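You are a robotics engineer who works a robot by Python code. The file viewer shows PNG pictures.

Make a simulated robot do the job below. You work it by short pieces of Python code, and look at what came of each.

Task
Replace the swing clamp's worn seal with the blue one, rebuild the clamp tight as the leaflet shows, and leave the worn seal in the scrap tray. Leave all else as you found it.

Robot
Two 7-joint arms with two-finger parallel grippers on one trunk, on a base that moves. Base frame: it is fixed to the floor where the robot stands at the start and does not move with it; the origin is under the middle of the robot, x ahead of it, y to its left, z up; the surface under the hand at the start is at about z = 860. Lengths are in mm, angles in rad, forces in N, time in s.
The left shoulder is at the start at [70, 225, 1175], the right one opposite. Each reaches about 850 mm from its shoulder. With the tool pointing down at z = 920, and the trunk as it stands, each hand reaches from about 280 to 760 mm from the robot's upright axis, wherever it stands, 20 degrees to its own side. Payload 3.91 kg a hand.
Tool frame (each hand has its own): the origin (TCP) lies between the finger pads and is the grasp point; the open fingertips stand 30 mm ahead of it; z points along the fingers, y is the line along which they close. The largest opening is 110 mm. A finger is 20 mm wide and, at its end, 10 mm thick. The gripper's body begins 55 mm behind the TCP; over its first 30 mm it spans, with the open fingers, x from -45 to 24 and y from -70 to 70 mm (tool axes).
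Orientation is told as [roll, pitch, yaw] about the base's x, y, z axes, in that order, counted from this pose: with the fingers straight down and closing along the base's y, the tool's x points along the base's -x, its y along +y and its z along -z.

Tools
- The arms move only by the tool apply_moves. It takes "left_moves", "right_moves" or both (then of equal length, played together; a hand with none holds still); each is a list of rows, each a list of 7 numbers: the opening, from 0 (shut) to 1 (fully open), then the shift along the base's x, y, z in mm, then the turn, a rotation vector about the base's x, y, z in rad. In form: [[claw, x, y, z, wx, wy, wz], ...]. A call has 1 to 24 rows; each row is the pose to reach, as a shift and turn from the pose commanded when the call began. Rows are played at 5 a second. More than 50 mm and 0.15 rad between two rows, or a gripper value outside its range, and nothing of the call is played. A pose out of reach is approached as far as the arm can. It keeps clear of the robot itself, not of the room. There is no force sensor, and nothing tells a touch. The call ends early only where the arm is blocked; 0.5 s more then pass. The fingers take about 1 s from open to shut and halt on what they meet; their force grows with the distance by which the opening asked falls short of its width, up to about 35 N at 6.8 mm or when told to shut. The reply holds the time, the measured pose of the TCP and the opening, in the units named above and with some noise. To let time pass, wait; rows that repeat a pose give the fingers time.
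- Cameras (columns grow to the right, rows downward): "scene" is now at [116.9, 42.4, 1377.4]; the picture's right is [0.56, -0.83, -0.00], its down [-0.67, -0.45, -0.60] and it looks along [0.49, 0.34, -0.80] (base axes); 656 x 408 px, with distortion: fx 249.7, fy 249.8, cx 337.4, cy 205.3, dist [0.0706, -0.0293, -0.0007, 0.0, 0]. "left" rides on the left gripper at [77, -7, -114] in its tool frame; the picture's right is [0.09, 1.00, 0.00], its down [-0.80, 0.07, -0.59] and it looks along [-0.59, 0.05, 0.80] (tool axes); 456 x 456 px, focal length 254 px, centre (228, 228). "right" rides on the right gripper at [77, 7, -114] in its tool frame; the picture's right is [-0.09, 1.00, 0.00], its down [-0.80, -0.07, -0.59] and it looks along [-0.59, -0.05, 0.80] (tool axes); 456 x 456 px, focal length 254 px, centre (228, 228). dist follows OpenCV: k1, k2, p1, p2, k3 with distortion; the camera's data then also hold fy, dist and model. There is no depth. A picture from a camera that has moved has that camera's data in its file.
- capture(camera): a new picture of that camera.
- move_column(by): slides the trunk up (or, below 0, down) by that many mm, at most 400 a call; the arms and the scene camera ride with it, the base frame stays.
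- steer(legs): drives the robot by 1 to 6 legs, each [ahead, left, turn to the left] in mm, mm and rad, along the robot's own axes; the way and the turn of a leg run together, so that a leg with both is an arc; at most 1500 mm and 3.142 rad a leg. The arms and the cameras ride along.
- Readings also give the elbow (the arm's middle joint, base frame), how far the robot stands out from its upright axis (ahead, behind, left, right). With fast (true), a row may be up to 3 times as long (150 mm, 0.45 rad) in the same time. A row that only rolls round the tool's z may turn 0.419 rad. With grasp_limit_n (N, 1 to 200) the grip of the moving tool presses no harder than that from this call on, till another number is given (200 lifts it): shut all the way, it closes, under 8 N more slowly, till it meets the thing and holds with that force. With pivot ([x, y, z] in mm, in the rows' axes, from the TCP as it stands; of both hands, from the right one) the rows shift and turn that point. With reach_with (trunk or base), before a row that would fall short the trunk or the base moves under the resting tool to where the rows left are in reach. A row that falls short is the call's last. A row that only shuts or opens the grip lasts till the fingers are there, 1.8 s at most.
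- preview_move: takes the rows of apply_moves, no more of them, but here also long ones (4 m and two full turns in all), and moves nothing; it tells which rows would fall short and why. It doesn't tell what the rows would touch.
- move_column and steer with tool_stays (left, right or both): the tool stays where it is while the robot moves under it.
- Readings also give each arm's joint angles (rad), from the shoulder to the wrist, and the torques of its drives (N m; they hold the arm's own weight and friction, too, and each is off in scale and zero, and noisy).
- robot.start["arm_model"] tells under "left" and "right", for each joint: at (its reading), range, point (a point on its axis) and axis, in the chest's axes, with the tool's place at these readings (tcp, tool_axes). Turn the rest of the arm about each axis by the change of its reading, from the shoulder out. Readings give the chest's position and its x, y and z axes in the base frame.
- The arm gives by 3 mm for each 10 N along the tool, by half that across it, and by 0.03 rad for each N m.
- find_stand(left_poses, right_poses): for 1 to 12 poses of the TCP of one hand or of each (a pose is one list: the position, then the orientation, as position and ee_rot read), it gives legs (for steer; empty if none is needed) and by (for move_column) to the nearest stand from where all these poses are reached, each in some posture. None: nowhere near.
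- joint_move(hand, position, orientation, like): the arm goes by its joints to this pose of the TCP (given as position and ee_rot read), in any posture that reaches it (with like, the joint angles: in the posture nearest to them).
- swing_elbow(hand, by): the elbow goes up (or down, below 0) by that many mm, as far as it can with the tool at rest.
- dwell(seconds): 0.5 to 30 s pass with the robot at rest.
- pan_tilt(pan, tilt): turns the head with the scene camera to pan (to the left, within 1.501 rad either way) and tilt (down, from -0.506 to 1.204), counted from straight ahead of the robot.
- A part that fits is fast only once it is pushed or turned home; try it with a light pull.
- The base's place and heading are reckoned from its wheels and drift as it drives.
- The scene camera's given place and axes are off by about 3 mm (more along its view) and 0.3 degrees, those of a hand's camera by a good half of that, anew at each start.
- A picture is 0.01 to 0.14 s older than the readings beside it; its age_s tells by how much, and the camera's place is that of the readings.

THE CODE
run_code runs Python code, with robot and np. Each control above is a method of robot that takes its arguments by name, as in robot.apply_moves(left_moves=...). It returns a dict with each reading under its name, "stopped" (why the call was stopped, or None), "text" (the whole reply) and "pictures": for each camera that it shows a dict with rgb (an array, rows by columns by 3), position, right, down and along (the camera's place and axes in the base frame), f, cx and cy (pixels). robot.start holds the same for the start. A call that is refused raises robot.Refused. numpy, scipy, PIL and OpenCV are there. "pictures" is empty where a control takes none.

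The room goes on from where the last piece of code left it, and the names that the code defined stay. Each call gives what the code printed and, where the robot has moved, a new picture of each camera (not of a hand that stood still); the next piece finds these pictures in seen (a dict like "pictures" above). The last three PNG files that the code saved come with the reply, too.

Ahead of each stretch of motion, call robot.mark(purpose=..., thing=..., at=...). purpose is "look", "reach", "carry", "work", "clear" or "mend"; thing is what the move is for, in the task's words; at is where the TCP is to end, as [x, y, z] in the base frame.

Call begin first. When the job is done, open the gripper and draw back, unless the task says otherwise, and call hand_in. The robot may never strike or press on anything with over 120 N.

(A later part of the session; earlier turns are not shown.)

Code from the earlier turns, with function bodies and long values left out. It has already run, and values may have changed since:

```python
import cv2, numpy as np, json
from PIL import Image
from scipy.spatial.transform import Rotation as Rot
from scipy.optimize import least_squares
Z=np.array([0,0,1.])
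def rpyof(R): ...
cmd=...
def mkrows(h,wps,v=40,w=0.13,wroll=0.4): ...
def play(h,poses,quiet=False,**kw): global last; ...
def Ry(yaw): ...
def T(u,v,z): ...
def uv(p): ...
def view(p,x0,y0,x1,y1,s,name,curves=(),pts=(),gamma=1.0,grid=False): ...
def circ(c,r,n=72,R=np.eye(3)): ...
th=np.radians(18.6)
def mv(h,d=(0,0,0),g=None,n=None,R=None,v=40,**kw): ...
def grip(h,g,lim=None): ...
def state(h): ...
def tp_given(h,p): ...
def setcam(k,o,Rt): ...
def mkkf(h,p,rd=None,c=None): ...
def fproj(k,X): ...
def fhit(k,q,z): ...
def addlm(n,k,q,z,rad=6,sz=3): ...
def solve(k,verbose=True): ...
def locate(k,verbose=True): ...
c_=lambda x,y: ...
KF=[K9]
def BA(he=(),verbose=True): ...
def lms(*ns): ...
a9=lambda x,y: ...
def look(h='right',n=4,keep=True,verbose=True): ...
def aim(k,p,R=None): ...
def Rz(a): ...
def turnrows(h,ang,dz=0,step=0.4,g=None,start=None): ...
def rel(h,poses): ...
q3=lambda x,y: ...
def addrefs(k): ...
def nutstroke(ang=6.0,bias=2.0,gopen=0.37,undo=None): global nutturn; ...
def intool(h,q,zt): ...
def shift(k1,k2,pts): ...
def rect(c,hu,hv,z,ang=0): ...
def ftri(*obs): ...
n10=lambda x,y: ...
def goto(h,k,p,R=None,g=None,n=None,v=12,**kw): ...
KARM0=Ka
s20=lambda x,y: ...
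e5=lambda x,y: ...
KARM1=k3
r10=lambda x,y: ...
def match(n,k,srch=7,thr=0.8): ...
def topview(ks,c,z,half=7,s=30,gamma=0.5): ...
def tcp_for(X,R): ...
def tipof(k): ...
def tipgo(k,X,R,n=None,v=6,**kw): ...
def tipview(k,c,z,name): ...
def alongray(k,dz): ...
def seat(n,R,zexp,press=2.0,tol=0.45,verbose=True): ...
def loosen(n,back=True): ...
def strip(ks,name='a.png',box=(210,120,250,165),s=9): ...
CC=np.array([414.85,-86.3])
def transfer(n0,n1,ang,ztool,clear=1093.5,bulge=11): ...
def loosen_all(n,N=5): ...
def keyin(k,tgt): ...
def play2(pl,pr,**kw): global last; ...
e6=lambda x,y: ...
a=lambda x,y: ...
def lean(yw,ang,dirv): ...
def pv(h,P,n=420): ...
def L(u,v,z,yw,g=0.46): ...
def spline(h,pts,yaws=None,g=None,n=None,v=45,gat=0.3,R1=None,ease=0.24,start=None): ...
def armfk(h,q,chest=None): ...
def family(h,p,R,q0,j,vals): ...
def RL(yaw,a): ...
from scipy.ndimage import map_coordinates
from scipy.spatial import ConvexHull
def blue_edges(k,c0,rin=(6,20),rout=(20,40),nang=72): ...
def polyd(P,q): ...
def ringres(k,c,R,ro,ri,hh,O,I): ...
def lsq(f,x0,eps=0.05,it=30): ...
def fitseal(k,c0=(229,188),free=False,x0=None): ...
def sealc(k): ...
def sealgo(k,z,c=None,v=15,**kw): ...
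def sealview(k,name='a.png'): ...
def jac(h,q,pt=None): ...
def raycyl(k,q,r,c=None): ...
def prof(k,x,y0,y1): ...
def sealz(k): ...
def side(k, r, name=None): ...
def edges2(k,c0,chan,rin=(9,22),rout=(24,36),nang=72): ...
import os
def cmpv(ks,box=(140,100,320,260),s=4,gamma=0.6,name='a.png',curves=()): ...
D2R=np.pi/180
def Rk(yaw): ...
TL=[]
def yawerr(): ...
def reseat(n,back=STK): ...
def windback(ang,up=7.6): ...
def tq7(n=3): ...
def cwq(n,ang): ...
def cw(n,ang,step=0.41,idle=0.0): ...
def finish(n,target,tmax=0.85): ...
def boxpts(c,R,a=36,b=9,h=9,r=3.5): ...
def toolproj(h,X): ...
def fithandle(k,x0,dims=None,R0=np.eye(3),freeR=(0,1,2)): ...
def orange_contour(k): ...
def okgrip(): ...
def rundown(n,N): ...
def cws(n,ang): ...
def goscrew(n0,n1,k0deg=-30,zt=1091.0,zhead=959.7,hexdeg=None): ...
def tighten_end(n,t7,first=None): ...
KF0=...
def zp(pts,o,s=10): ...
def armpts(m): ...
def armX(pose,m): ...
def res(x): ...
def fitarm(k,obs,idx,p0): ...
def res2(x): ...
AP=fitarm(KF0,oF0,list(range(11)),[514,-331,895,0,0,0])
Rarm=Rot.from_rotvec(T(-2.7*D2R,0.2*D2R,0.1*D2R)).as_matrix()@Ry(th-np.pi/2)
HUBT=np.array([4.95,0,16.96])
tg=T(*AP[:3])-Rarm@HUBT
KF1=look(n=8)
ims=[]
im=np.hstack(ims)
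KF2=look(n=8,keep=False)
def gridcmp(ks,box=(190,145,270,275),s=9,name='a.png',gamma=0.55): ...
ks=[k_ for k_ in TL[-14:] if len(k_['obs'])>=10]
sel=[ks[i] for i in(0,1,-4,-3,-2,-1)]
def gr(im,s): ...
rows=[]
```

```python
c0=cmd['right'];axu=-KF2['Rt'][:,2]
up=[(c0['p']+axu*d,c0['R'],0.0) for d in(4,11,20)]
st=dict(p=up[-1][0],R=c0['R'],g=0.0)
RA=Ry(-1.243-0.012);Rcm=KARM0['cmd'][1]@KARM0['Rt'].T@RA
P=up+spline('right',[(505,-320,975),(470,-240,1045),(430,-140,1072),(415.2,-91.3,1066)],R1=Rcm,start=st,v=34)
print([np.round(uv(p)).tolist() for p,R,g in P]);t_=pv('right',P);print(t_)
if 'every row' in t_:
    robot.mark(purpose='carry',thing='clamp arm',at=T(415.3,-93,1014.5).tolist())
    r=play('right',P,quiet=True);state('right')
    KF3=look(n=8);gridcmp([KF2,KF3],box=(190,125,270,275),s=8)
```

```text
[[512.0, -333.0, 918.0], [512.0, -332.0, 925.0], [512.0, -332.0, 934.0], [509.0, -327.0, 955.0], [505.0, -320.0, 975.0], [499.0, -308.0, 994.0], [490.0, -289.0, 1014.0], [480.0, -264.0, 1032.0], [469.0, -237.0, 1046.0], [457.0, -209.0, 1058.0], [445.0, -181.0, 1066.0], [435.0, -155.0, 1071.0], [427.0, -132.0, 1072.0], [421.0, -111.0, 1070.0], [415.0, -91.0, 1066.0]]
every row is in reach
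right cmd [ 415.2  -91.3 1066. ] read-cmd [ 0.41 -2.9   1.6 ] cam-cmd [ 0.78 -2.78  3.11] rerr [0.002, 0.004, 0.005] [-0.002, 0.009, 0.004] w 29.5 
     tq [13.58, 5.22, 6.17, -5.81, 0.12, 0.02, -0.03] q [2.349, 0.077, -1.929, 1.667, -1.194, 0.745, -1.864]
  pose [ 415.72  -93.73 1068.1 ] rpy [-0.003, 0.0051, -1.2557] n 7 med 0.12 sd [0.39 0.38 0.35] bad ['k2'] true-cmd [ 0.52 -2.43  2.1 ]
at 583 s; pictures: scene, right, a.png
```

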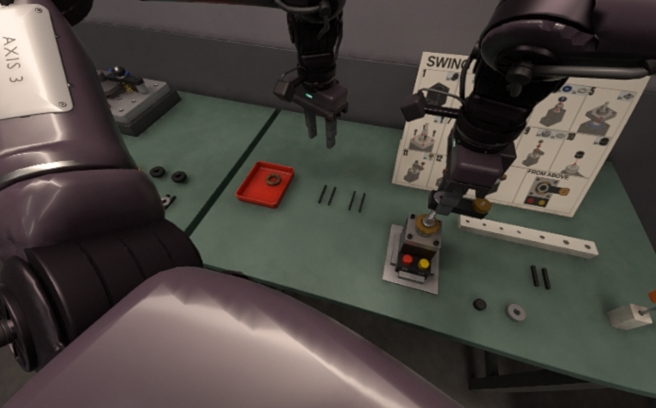

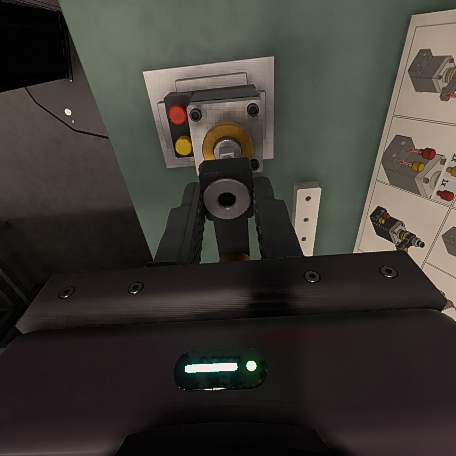

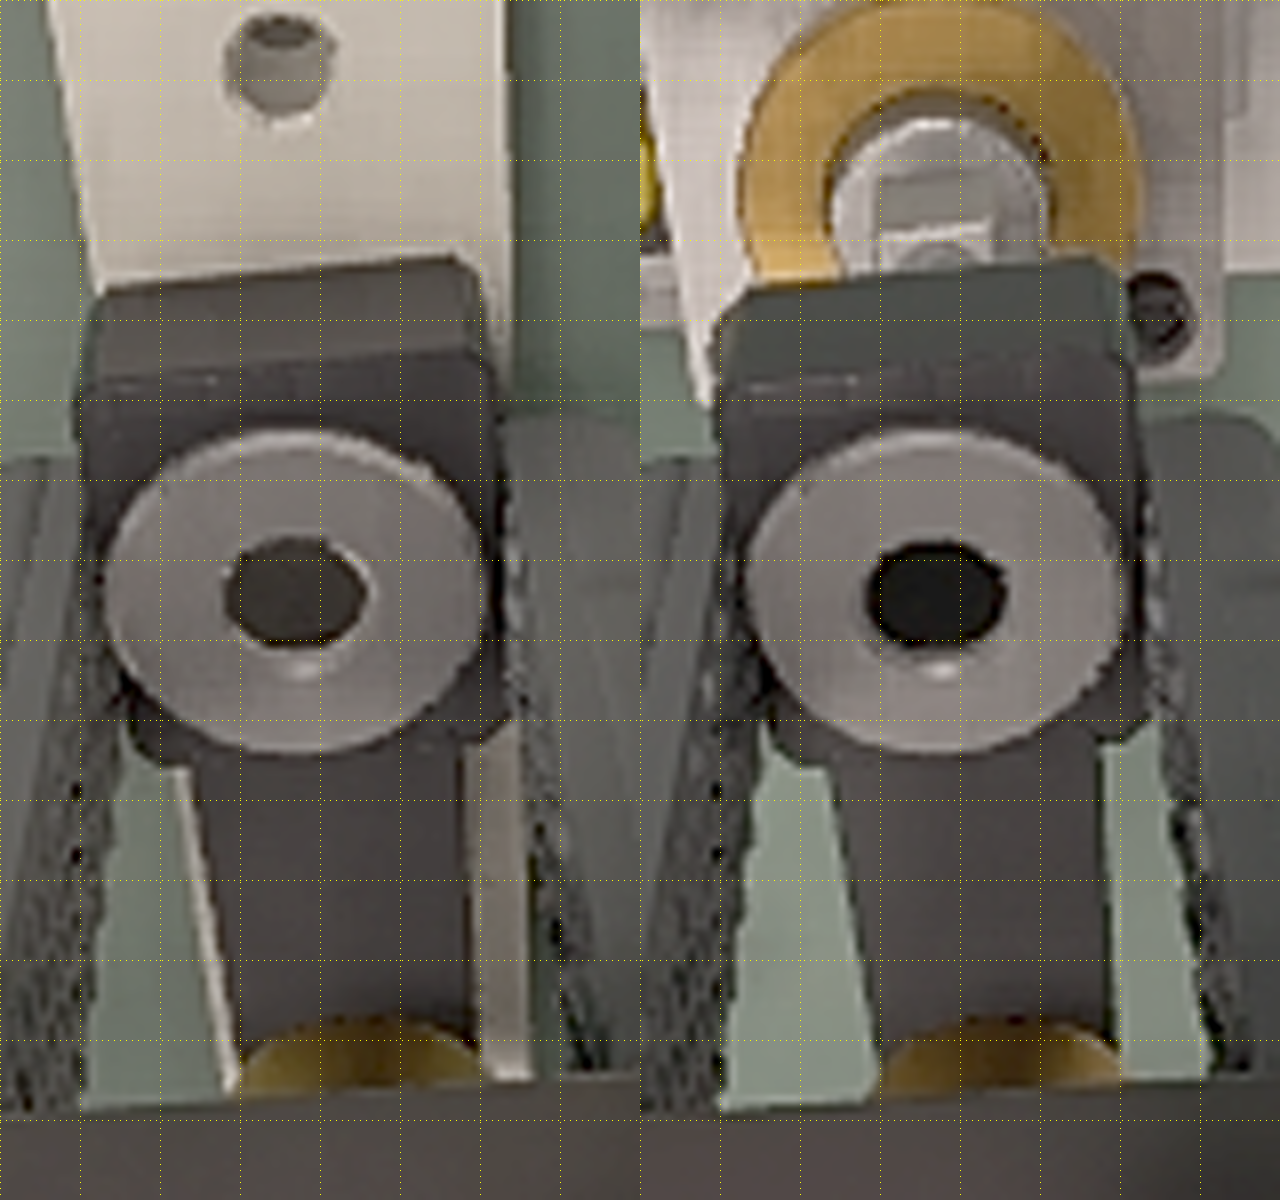

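```python
view(KF3,190,145,270,275,10,'a.png',gamma=0.5)
view(KARM1,190,145,270,275,10,'b.png',gamma=0.5)
view(KARM0,190,145,270,275,10,'c.png',gamma=0.5)
```

```text
at 583 s; pictures: a.png, b.png, c.png
```

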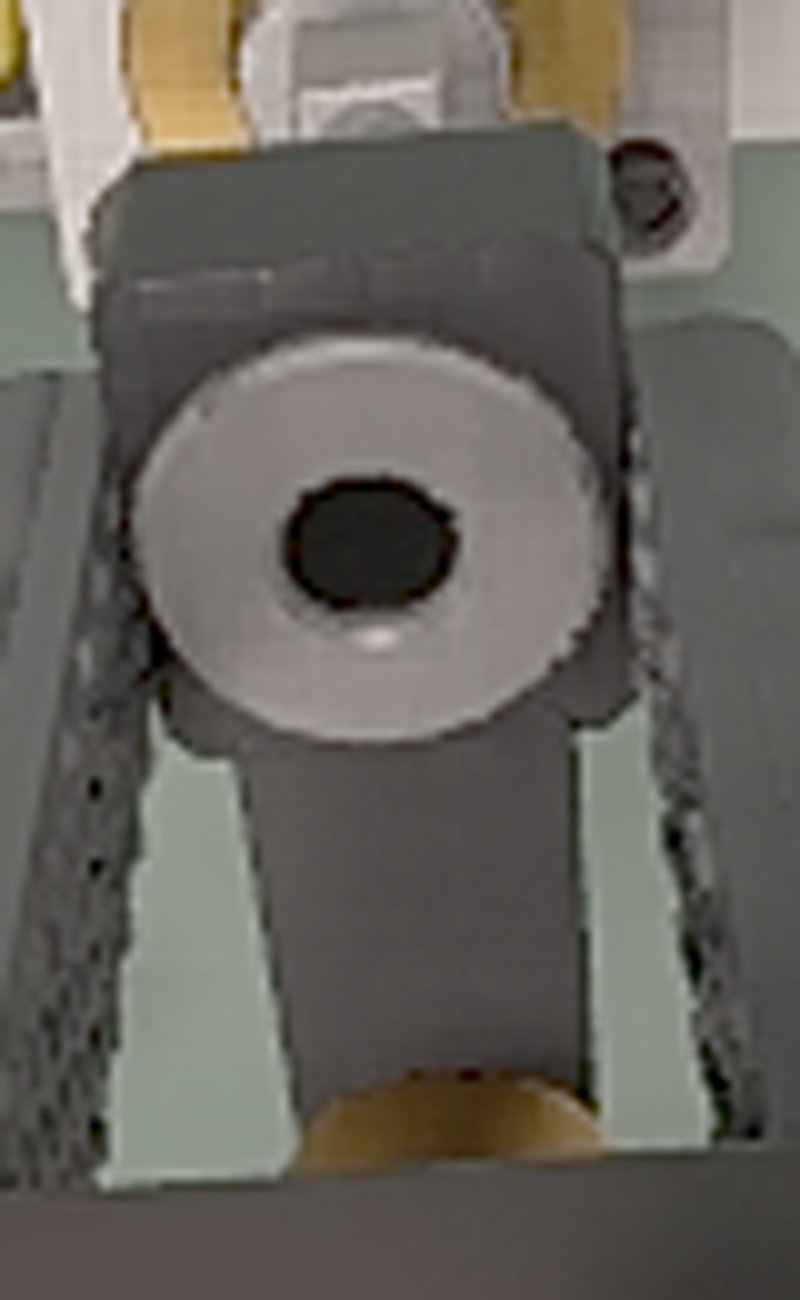

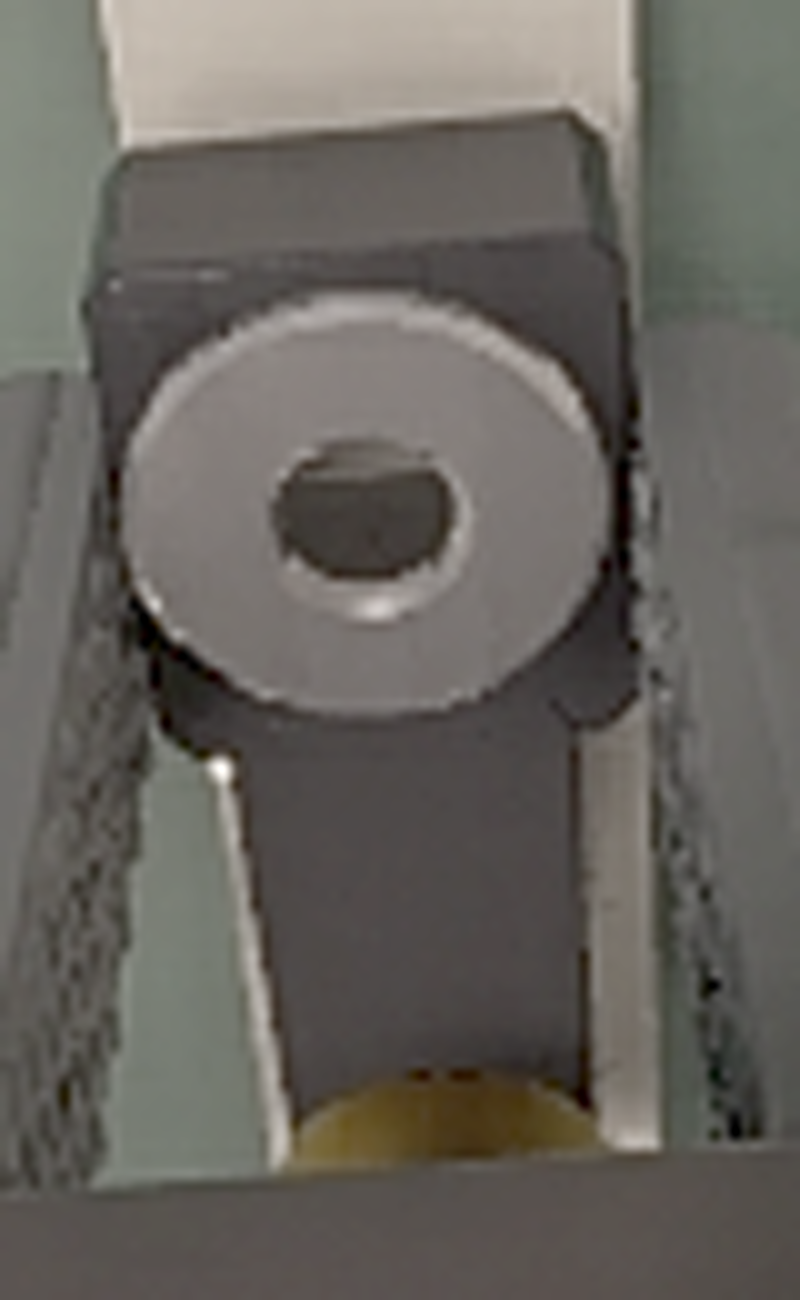

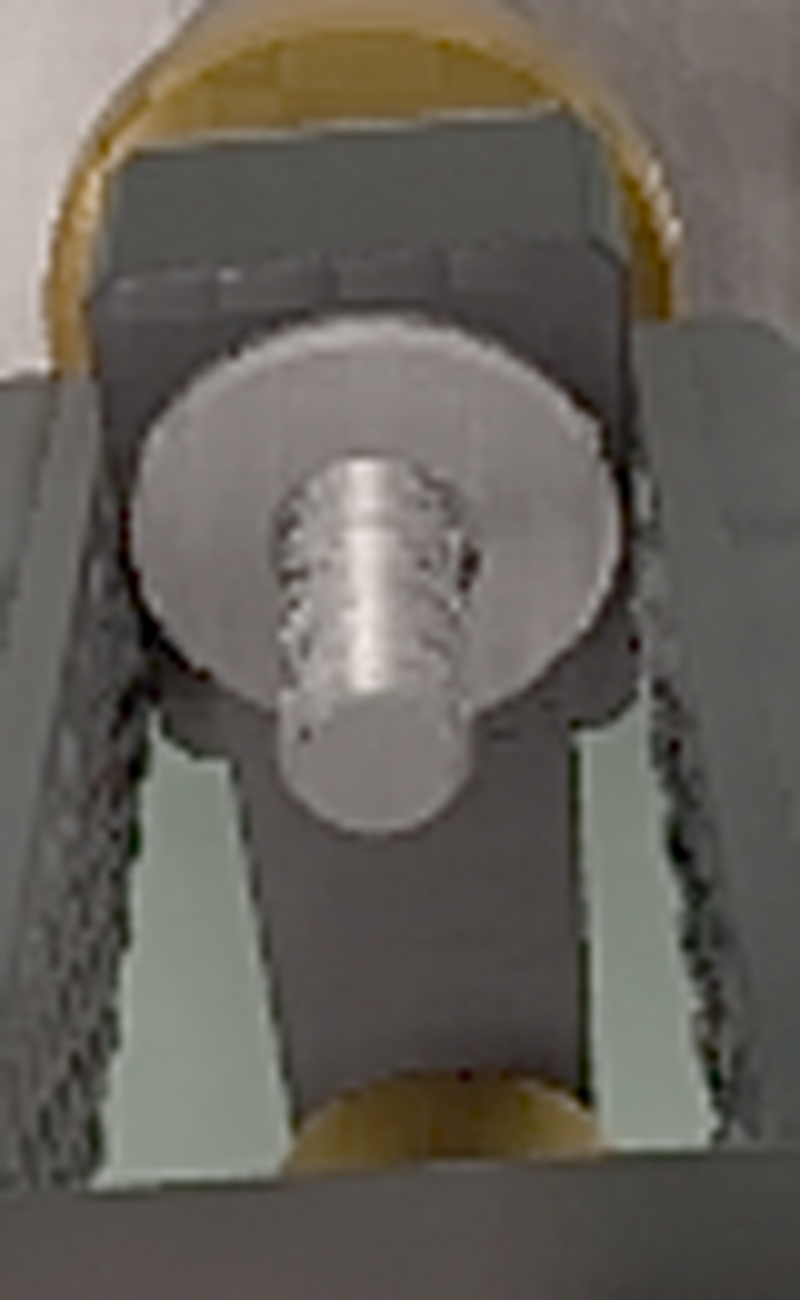

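```python
ref=zp([(128,155),(566,111),(109,282),(589,237),(85,305),(625,258),(190,757),(603,728),(232,762),(580,732),(455,1072),(294,1130),(596,1110)],(190,145))
now=zp([(135,163),(562,122),(118,283),(583,238),(95,312),(617,262),(195,755),(600,728),(238,760),(578,732),(455,1073),(300,1130),(598,1110)],(190,145))
zt=[36.1,36.1,17,17,17,17,17,17,17,17,20.6,20.6,20.6]
X0=np.array([intool('right',q,z) for q,z in zip(ref,zt)])
def mvd(p,X=X0): return (X-HUBT)@Rot.from_rotvec([0,p[3],0]).as_matrix().T+HUBT+p[:3]
def rs(p):
    r=toolproj('right',mvd(p))-now;r[-2:,1]=0;return r.ravel()
s=least_squares(rs,[0,0,0,0]);C_=np.linalg.inv(s.jac.T@s.jac)*0.25**2;print(s.x[:3],s.x[3]/D2R,np.sqrt(np.diag(C_))*[1,1,1,57],np.round(s.fun,1))
print('bottom centre',mvd(s.x,np.array([HUBT+[0,0,19.2]])))
# washer: fit its top rim
def washer(k,c0):
    im=cv2.GaussianBlur(k['rgb'].astype(np.float32).mean(2),(0,0),0.5);O=[]
    for a in np.linspace(0,2*np.pi,60,endpoint=False):
        d=np.array([np.cos(a),np.sin(a)*0.85]);rr=np.arange(19,29,0.1);pts=np.array(c0)+rr[:,None]*d
        v_=map_coordinates(im,[pts[:,1],pts[:,0]],order=3);g=-np.gradient(v_);j=np.argmax(g)
        if 3<j<len(g)-3: O.append(pts[j])
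    O=np.array(O)
    def f(x):
        R=Rot.from_rotvec([0,x[3]/40,0]).as_matrix();q=np.r_[toolproj('right',circ(x[:3],14,90,R)),toolproj('right',circ(x[:3]+R[:,2]*2.5,14,90,R))];return polyd(q[ConvexHull(q).vertices],O)
    x,e=lsq(f,[4,0,14.5,0]);return x[:3],x[3]/40/D2R,e
print('washer KARM1',washer(KARM1,(226.5,195.3)));print('washer KARM0',washer(KARM0,(227,197)));print('washer now',washer(KF3,(226.5,198.5)),washer(KF2,(226.5,198.5)))
```

```text
[-1.54 -0.04  2.76] -1.1864268810213487 [0.17 0.05 0.33 0.26] [ 0.1  0.3  0.2  0.1 -0.1  0.2  0.3  0.3 -0.1 -0.5  0.4 -0.1 -0.   0.   0.  -0.1 -0.2  0.  -0.  -0.1  0.  -0.1 -0.4  0.  -0.3  0. ]
bottom centre [[ 3.01 -0.04 38.92]]
washer KARM1 (array([ 5.55, -0.48, 14.51]), np.float64(7.901707710632268), np.float64(0.22988516094501987))
washer KARM0 (array([ 4.8 , -0.  , 13.68]), np.float64(10.531283151996709), np.float64(0.21636273975328638))
washer now (array([ 1.27, -0.64, 18.35]), np.float64(6.691252869772794), np.float64(0.22262134101191555)) (array([ 2.23, -0.53, 16.49]), np.float64(8.168524118224084), np.float64(0.14526224803396695))
at 583 s; pictures: none, as the robot has not moved
```

```python
HB=np.array([3.1,0,38.9]);HT=np.array([3.5,0,19.7]);RA2=RA@Rot.from_rotvec([0,1.4*D2R,0]).as_matrix()
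def hub(k): return uv(k['o']+k['Rt']@HB),uv(k['o']+k['Rt']@HT)
print(hub(KF3))
pc,Rcm=aim(KF3,T(415.8,-88.4,1026.5)-RA2@HB,RA2)
r=play('right',[(pc,Rcm,0.0)],quiet=True)
KF4=look(n=5);print(hub(KF4))
e=T(415.8,-88.4,0)-T(*hub(KF4)[0]);e[2]=0;c=cmd['right'];z0=hub(KF4)[0][2]
if np.linalg.norm(e)<1.6:
    r=play('right',[(c['p']+e+Z*(1024-z0),c['R'],0.0),(c['p']+e+Z*(1021-z0),c['R'],0.0),(c['p']+e+Z*(1018-z0),c['R'],0.0)],quiet=True);state('right')
    KF5=look(n=5);print(hub(KF5));gridcmp([KF3,KF5],box=(190,125,270,275),s=8)
```

```text
(array([ 415.62,  -90.44, 1029.22]), array([ 415.68,  -90.13, 1048.42]))
  pose [ 415.46  -92.37 1064.33] rpy [0.0037, 0.0256, -1.2555] n 7 med 0.17 sd [0.38 0.37 0.35] bad ['k2'] true-cmd [ 0.2  -2.36  1.12]
(array([ 415.63,  -88.28, 1025.52]), array([ 415.56,  -88.37, 1044.73]))
right cmd [ 415.43  -90.14 1055.69] read-cmd [-0.23 -2.14  0.51] cam-cmd [ 0.71 -1.68  1.09] rerr [0.002, 0.003, 0.003] [-0.0, 0.003, 0.003] w 29.5 
     tq [13.74, 4.78, 7.0, -5.68, 0.27, -0.01, 0.03] q [2.32, 0.094, -1.925, 1.689, -1.168, 0.707, -1.84]
  pose [ 415.86  -92.15 1056.23] rpy [0.0037, 0.0239, -1.2557] n 7 med 0.19 sd [0.37 0.36 0.34] bad ['k2'] true-cmd [ 0.43 -2.01  0.55]
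(array([ 416.03,  -88.13, 1017.42]), array([ 415.96,  -88.18, 1036.62]))
at 585 s; pictures: scene, right, a.png
```

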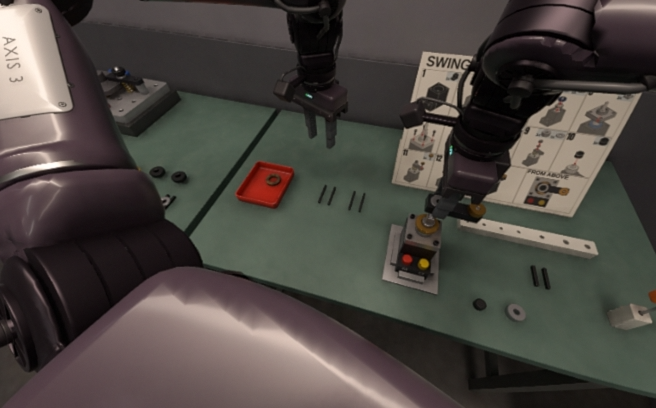

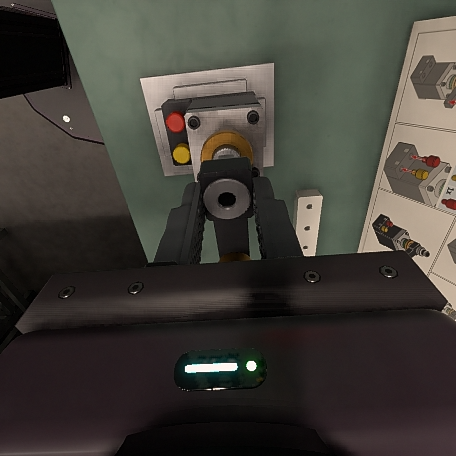

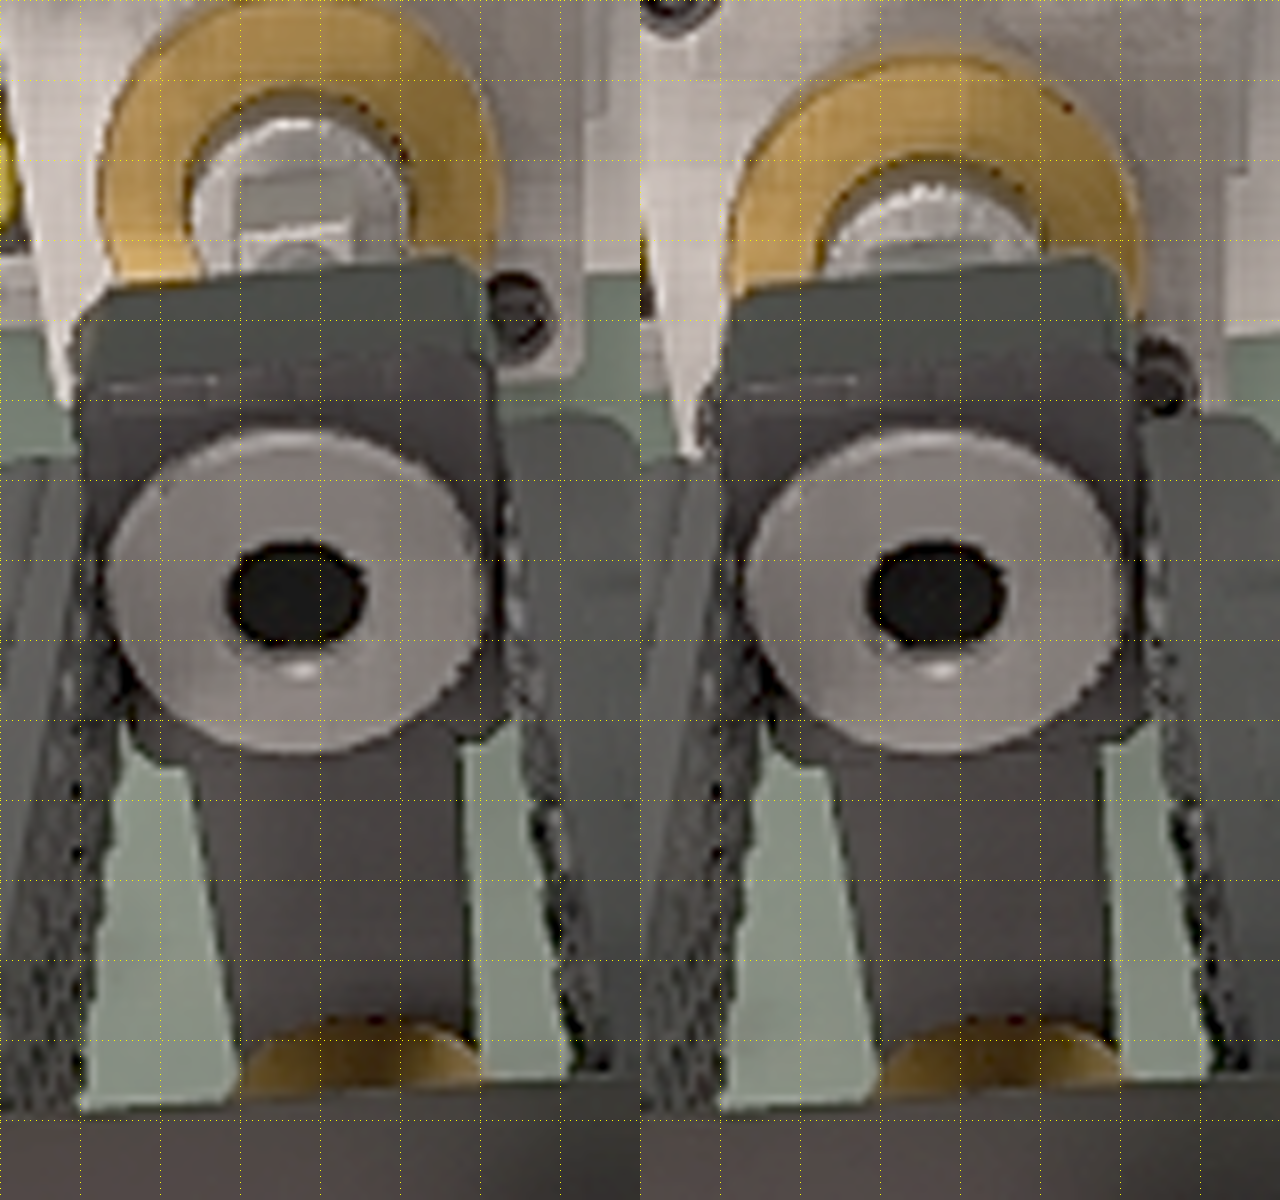

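```python
def hubgo(k,top,v=5):
    d=T(*top)-T(*hub(k)[1]);return play('right',mkrows('right',[dict(p=k['cmd'][0]+d,v=v)]),quiet=True)
r=hubgo(KF5,(416.1,-87.7,1024.6));state('right')
KF6=look(n=6);print(hub(KF6))
view(KF6,195,165,260,230,14,'a.png',gamma=0.5,curves=[circ(T(415.85,-88.4,1023.5),4.3)])
```

```text
right cmd [ 415.57  -89.65 1043.67] read-cmd [ 0.48 -3.22  0.33] cam-cmd [ 1.45 -3.78  3.39] rerr [0.003, -0.0, 0.001] [0.001, 0.002, 0.002] w 29.5 
     tq [13.37, 4.61, 7.29, -5.19, 0.58, 0.09, -0.01] q [2.299, 0.091, -1.93, 1.7, -1.157, 0.681, -1.827]
  pose [ 415.92  -92.32 1045.42] rpy [0.0055, 0.0244, -1.2567] n 7 med 0.09 sd [0.35 0.34 0.32] bad ['k2'] true-cmd [ 0.34 -2.67  1.75]
(array([ 416.16,  -88.27, 1006.61]), array([ 416.05,  -88.34, 1025.81]))
at 586 s; pictures: scene, right, a.png
```

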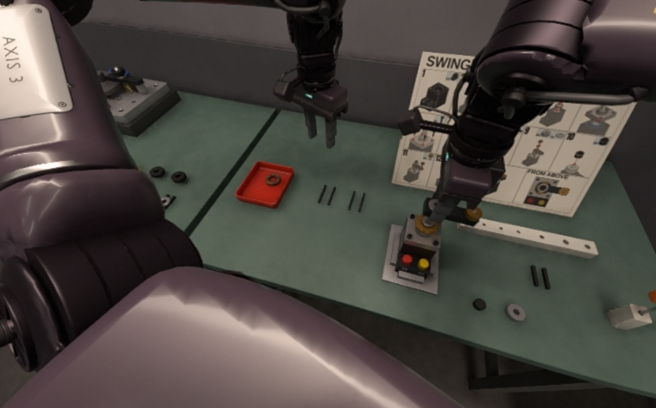

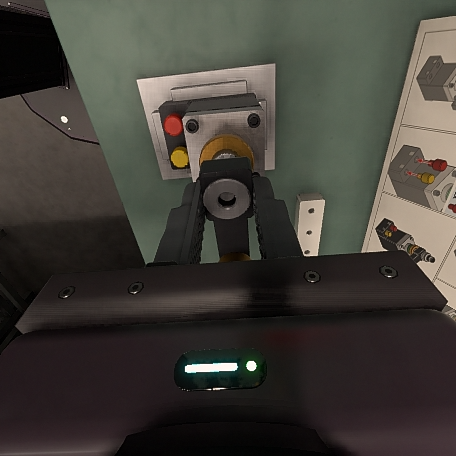

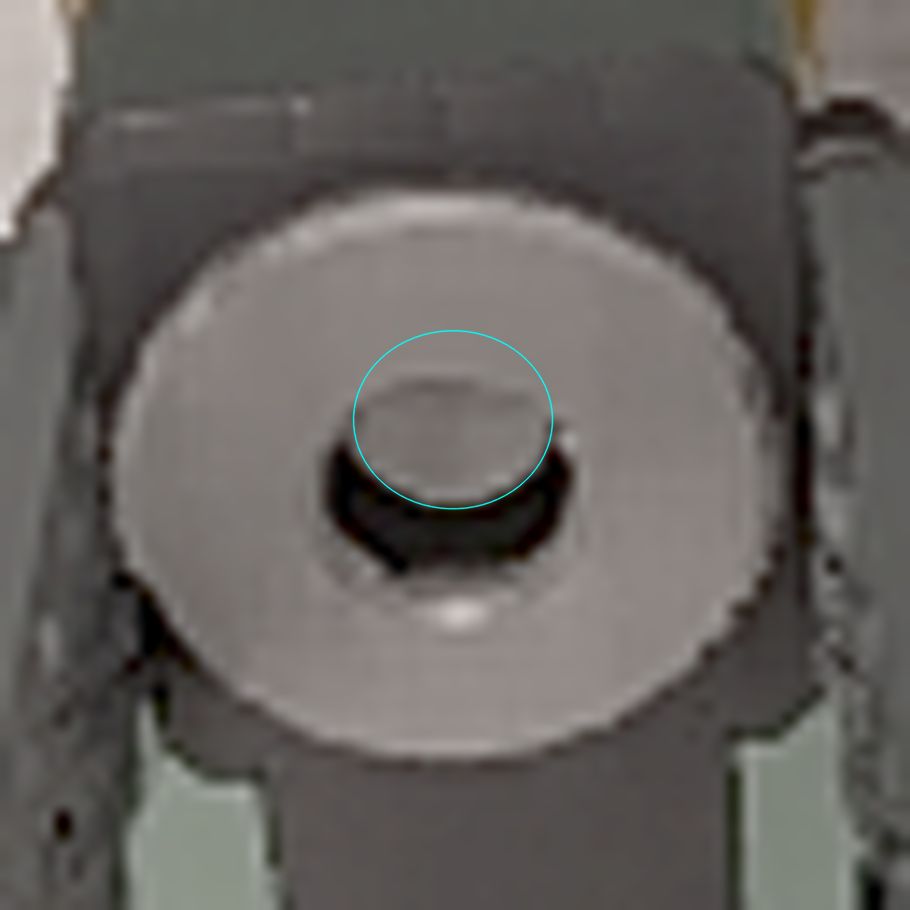

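```python
c=cmd['right'];r=play('right',[(c['p']+T(0,0.1,-dz),c['R'],0.0) for dz in(1.5,3,4.5,6.5)],quiet=True);state('right')
KF7=look(n=6);print(hub(KF7))
view(KF7,195,165,260,230,14,'a.png',gamma=0.5,curves=[circ(T(415.85,-88.4,1023.5),4.3)])
```

```text
right cmd [ 415.57  -89.55 1037.17] read-cmd [ 0.58 -2.4   0.93] cam-cmd [ 2.08 -3.52  2.41] rerr [0.002, 0.001, 0.003] [0.002, 0.002, 0.002] w 29.5 
     tq [13.88, 4.46, 7.27, -5.3, 0.41, 0.02, 0.03] q [2.285, 0.091, -1.936, 1.705, -1.147, 0.663, -1.822]
  pose [ 416.22  -92.05 1038.06] rpy [0.0043, 0.025, -1.2556] n 7 med 0.13 sd [0.34 0.33 0.31] bad [] true-cmd [ 0.64 -2.5   0.89]
(array([416.41, -87.98, 999.25]), array([ 416.32,  -88.06, 1018.45]))
at 587 s; pictures: scene, right, a.png
```

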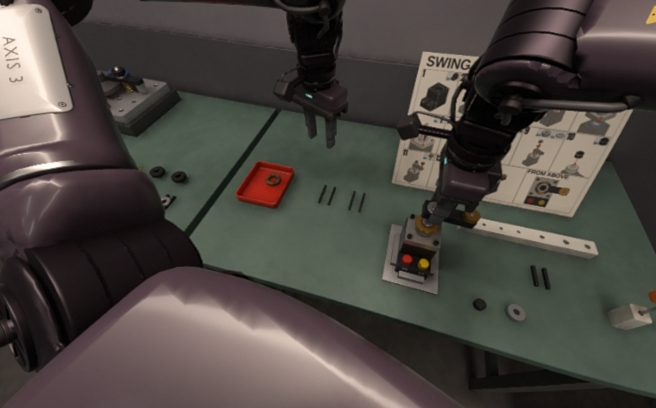

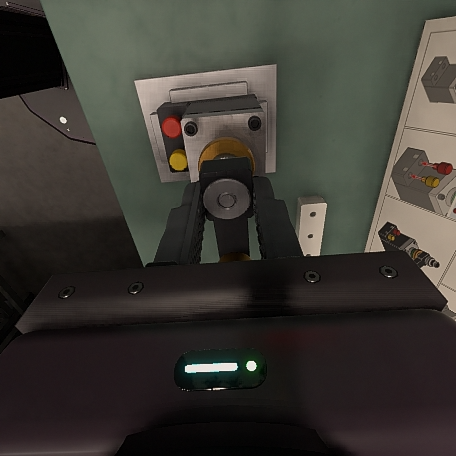

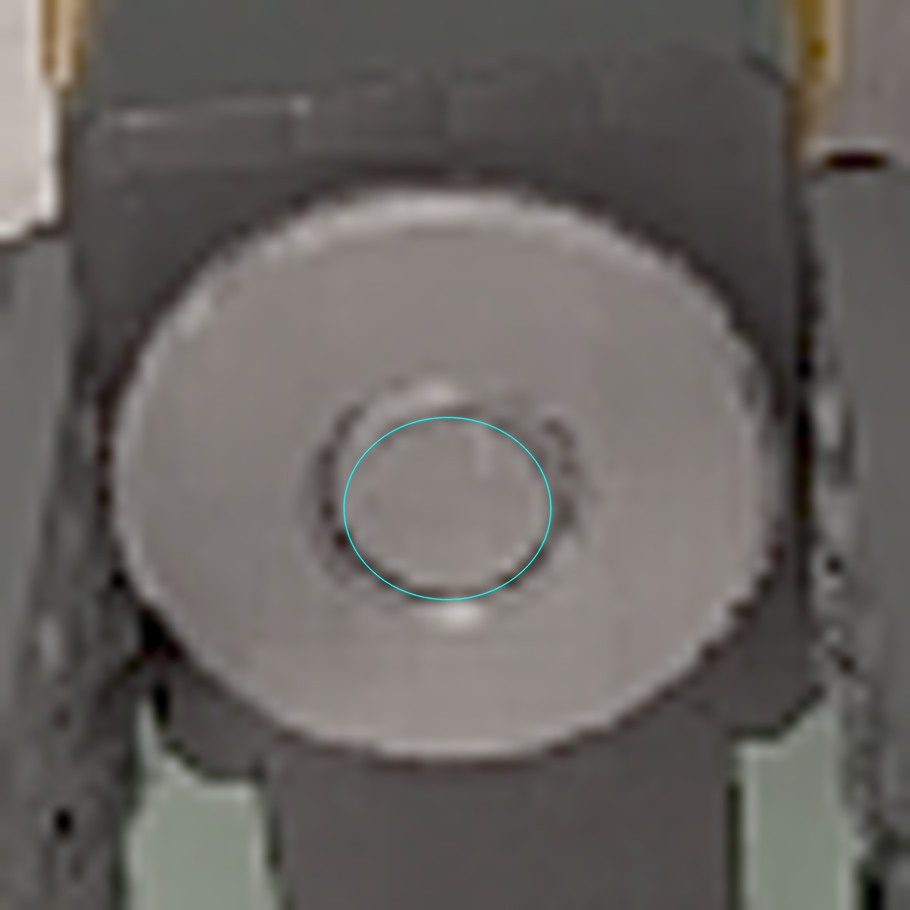

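```python
c=cmd['right'];r=play('right',[(c['p']+T(-0.8,-0.6,-dz),c['R'],0.0) for dz in(1.0,3,5,7)],quiet=True);state('right')
KF8=look(n=6);print(hub(KF8))
view(KF8,195,145,260,230,11,'a.png',gamma=0.5,curves=[circ(T(415.85,-88.4,1023.5),4.3)])
```

```text
right cmd [ 414.77  -90.15 1030.17] read-cmd [ 0.74 -1.8   0.23] cam-cmd [-0.01 -3.36  1.05] rerr [0.001, 0.001, 0.004] [0.0, 0.006, 0.004] w 29.5 
     tq [14.13, 4.01, 6.83, -5.42, 0.16, 0.02, -0.03] q [2.271, 0.093, -1.941, 1.712, -1.138, 0.646, -1.815]
  pose [ 415.89  -91.86 1030.83] rpy [0.0047, 0.0248, -1.2556] n 7 med 0.15 sd [0.33 0.32 0.3 ] bad ['k2'] true-cmd [ 1.12 -1.7   0.67]
(array([416.1 , -87.79, 992.02]), array([ 416.01,  -87.87, 1011.23]))
at 588 s; pictures: scene, right, a.png
```

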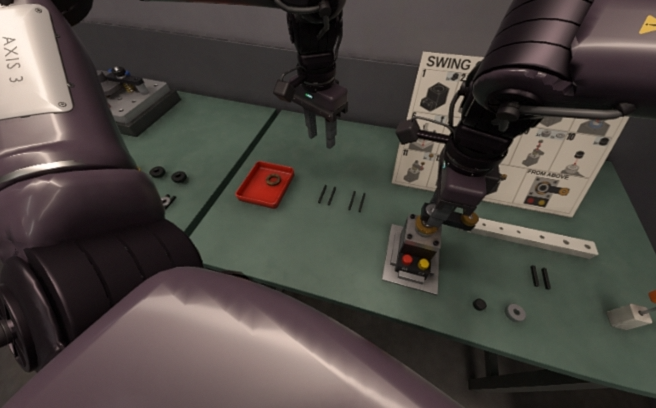

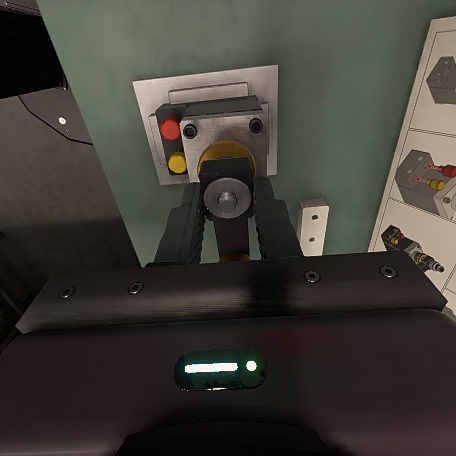

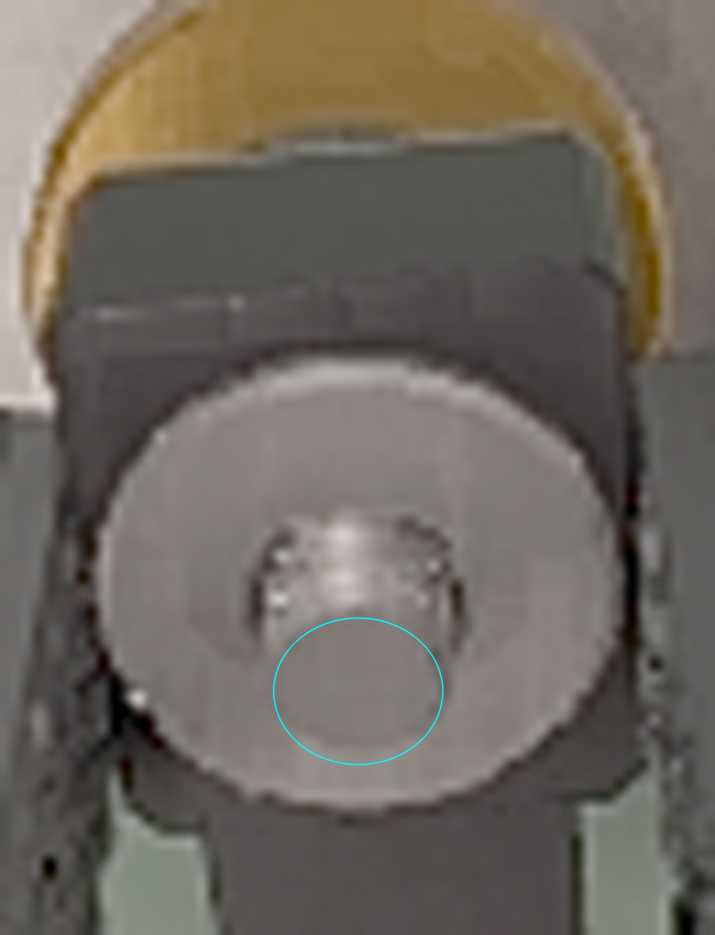

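```python
c=cmd['right'];r=play('right',[(c['p']+T(-0.6,-0.2,-dz),c['R'],0.0) for dz in(4,8.5,12.5,15.5)],quiet=True);state('right')
KF9=look(n=6);print(hub(KF9))
gridcmp([KARM0,KF9],box=(180,115,280,275),s=7)
```

```text
right cmd [ 414.17  -90.35 1014.67] read-cmd [ 0.65 -2.74  2.23] cam-cmd [ 0.62 -4.25  3.89] rerr [0.004, -0.003, 0.001] [-0.001, 0.001, 0.002] w 29.5 
     tq [11.79, 2.29, 5.79, -4.0, 0.43, 0.25, -0.07] q [2.246, 0.093, -1.95, 1.726, -1.124, 0.613, -1.803]
  pose [ 414.58  -93.1  1017.93] rpy [0.008, 0.0239, -1.257] n 7 med 0.12 sd [0.3  0.3  0.28] bad ['k2'] true-cmd [ 0.4  -2.74  3.26]
(array([414.92, -89.07, 979.12]), array([414.76, -89.13, 998.32]))
at 589 s; pictures: scene, right, a.png
```

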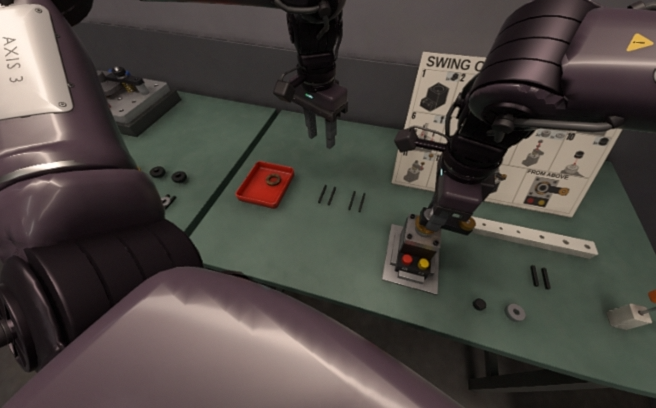

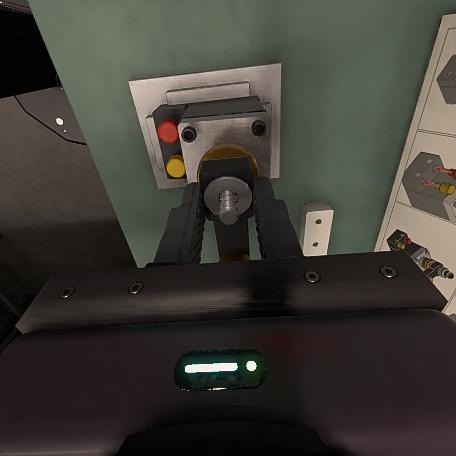

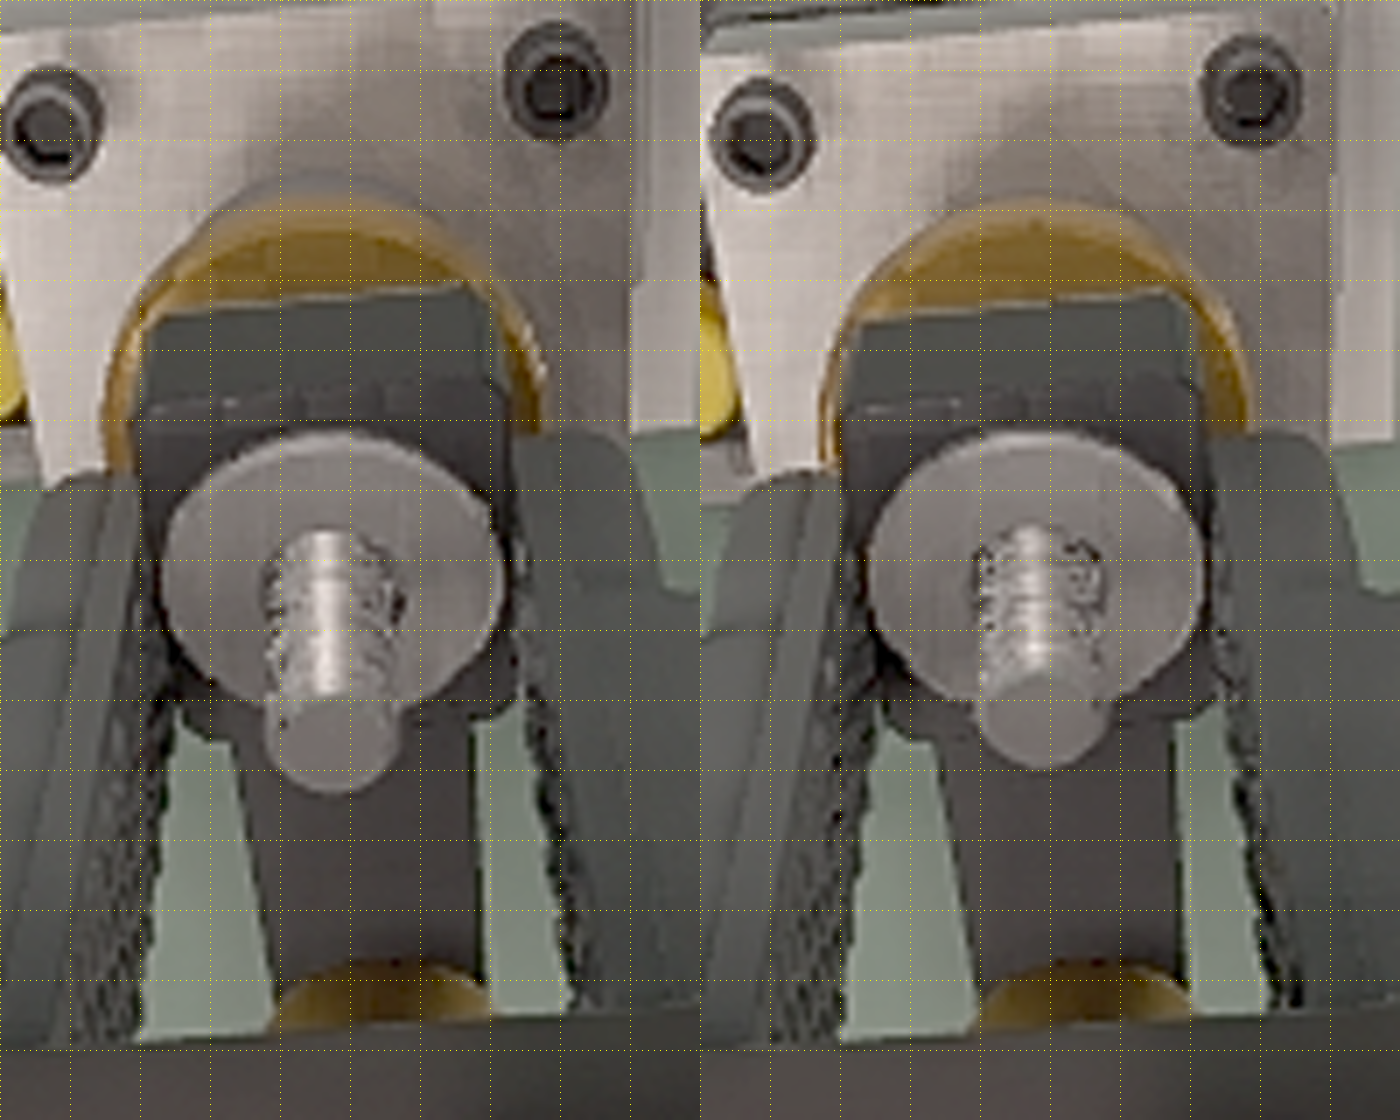

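```python
robot.mark(purpose='work',thing='clamp arm',at=(cmd['right']['p']+T(0.5,0.5,0)).tolist())
c=cmd['right'];r=play('right',[(c['p']+T(0.5,0.6,-1.5),c['R'],0.0),(c['p']+T(0.5,0.6,-3.5),c['R'],0.0)],quiet=True);state('right')
k=look(n=6,keep=False);print(hub(k))
robot.mark(purpose='clear',thing='clamp arm',at=T(414.5,-88,1060).tolist())
c=cmd['right'];r=play('right',[(c['p']+Z*5.5,c['R'],0.42)],quiet=True);r=grip('right',0.42)
KG0=look(n=8);state('right')
gridcmp([KF[14],KG0],box=(180,115,280,275),s=7)
Image.fromarray(np.hstack([np.vstack([gr(topview([k_],(415.3,-88.1),z,half=22,s=10,gamma=0.55),10) for z in(997.5,1023)]) for k_ in(KF[14],KARM0,KG0)])).save('b.png')
```

```text
right cmd [ 414.67  -89.75 1011.17] read-cmd [-0.96 -3.82  4.63] cam-cmd [-0.1  -4.41  4.82] rerr [-0.002, -0.003, 0.001] [-0.003, -0.0, 0.001] w 29.5 
     tq [9.79, 2.14, 5.13, -2.45, 0.62, 0.24, 0.02] q [2.244, 0.089, -1.953, 1.723, -1.124, 0.611, -1.805]
  pose [ 414.75  -92.81 1016.43] rpy [0.0078, 0.0202, -1.2561] n 7 med 0.23 sd [0.3  0.3  0.28] bad [] true-cmd [ 0.07 -3.05  5.26]
(array([415.08, -88.92, 977.6 ]), array([414.93, -88.91, 996.8 ]))
  pose [ 414.35  -92.75 1016.9 ] rpy [0.0059, 0.021, -1.2576] n 5 med 0.20 sd [0.31 0.31 0.33] bad ['k2'] true-cmd [-0.33 -3.    0.23]
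right cmd [ 414.67  -89.75 1016.67] read-cmd [-0.89 -3.31  0.63] cam-cmd [ 0.02 -4.12  0.43] rerr [-0.001, -0.001, -0.0] [-0.003, 0.002, 0.002] w 46.4 
     tq [13.0, 4.19, 6.25, -4.93, 0.13, 0.03, -0.02] q [2.246, 0.091, -1.95, 1.728, -1.126, 0.611, -1.801]
at 591 s; pictures: scene, right, a.png, b.png
```

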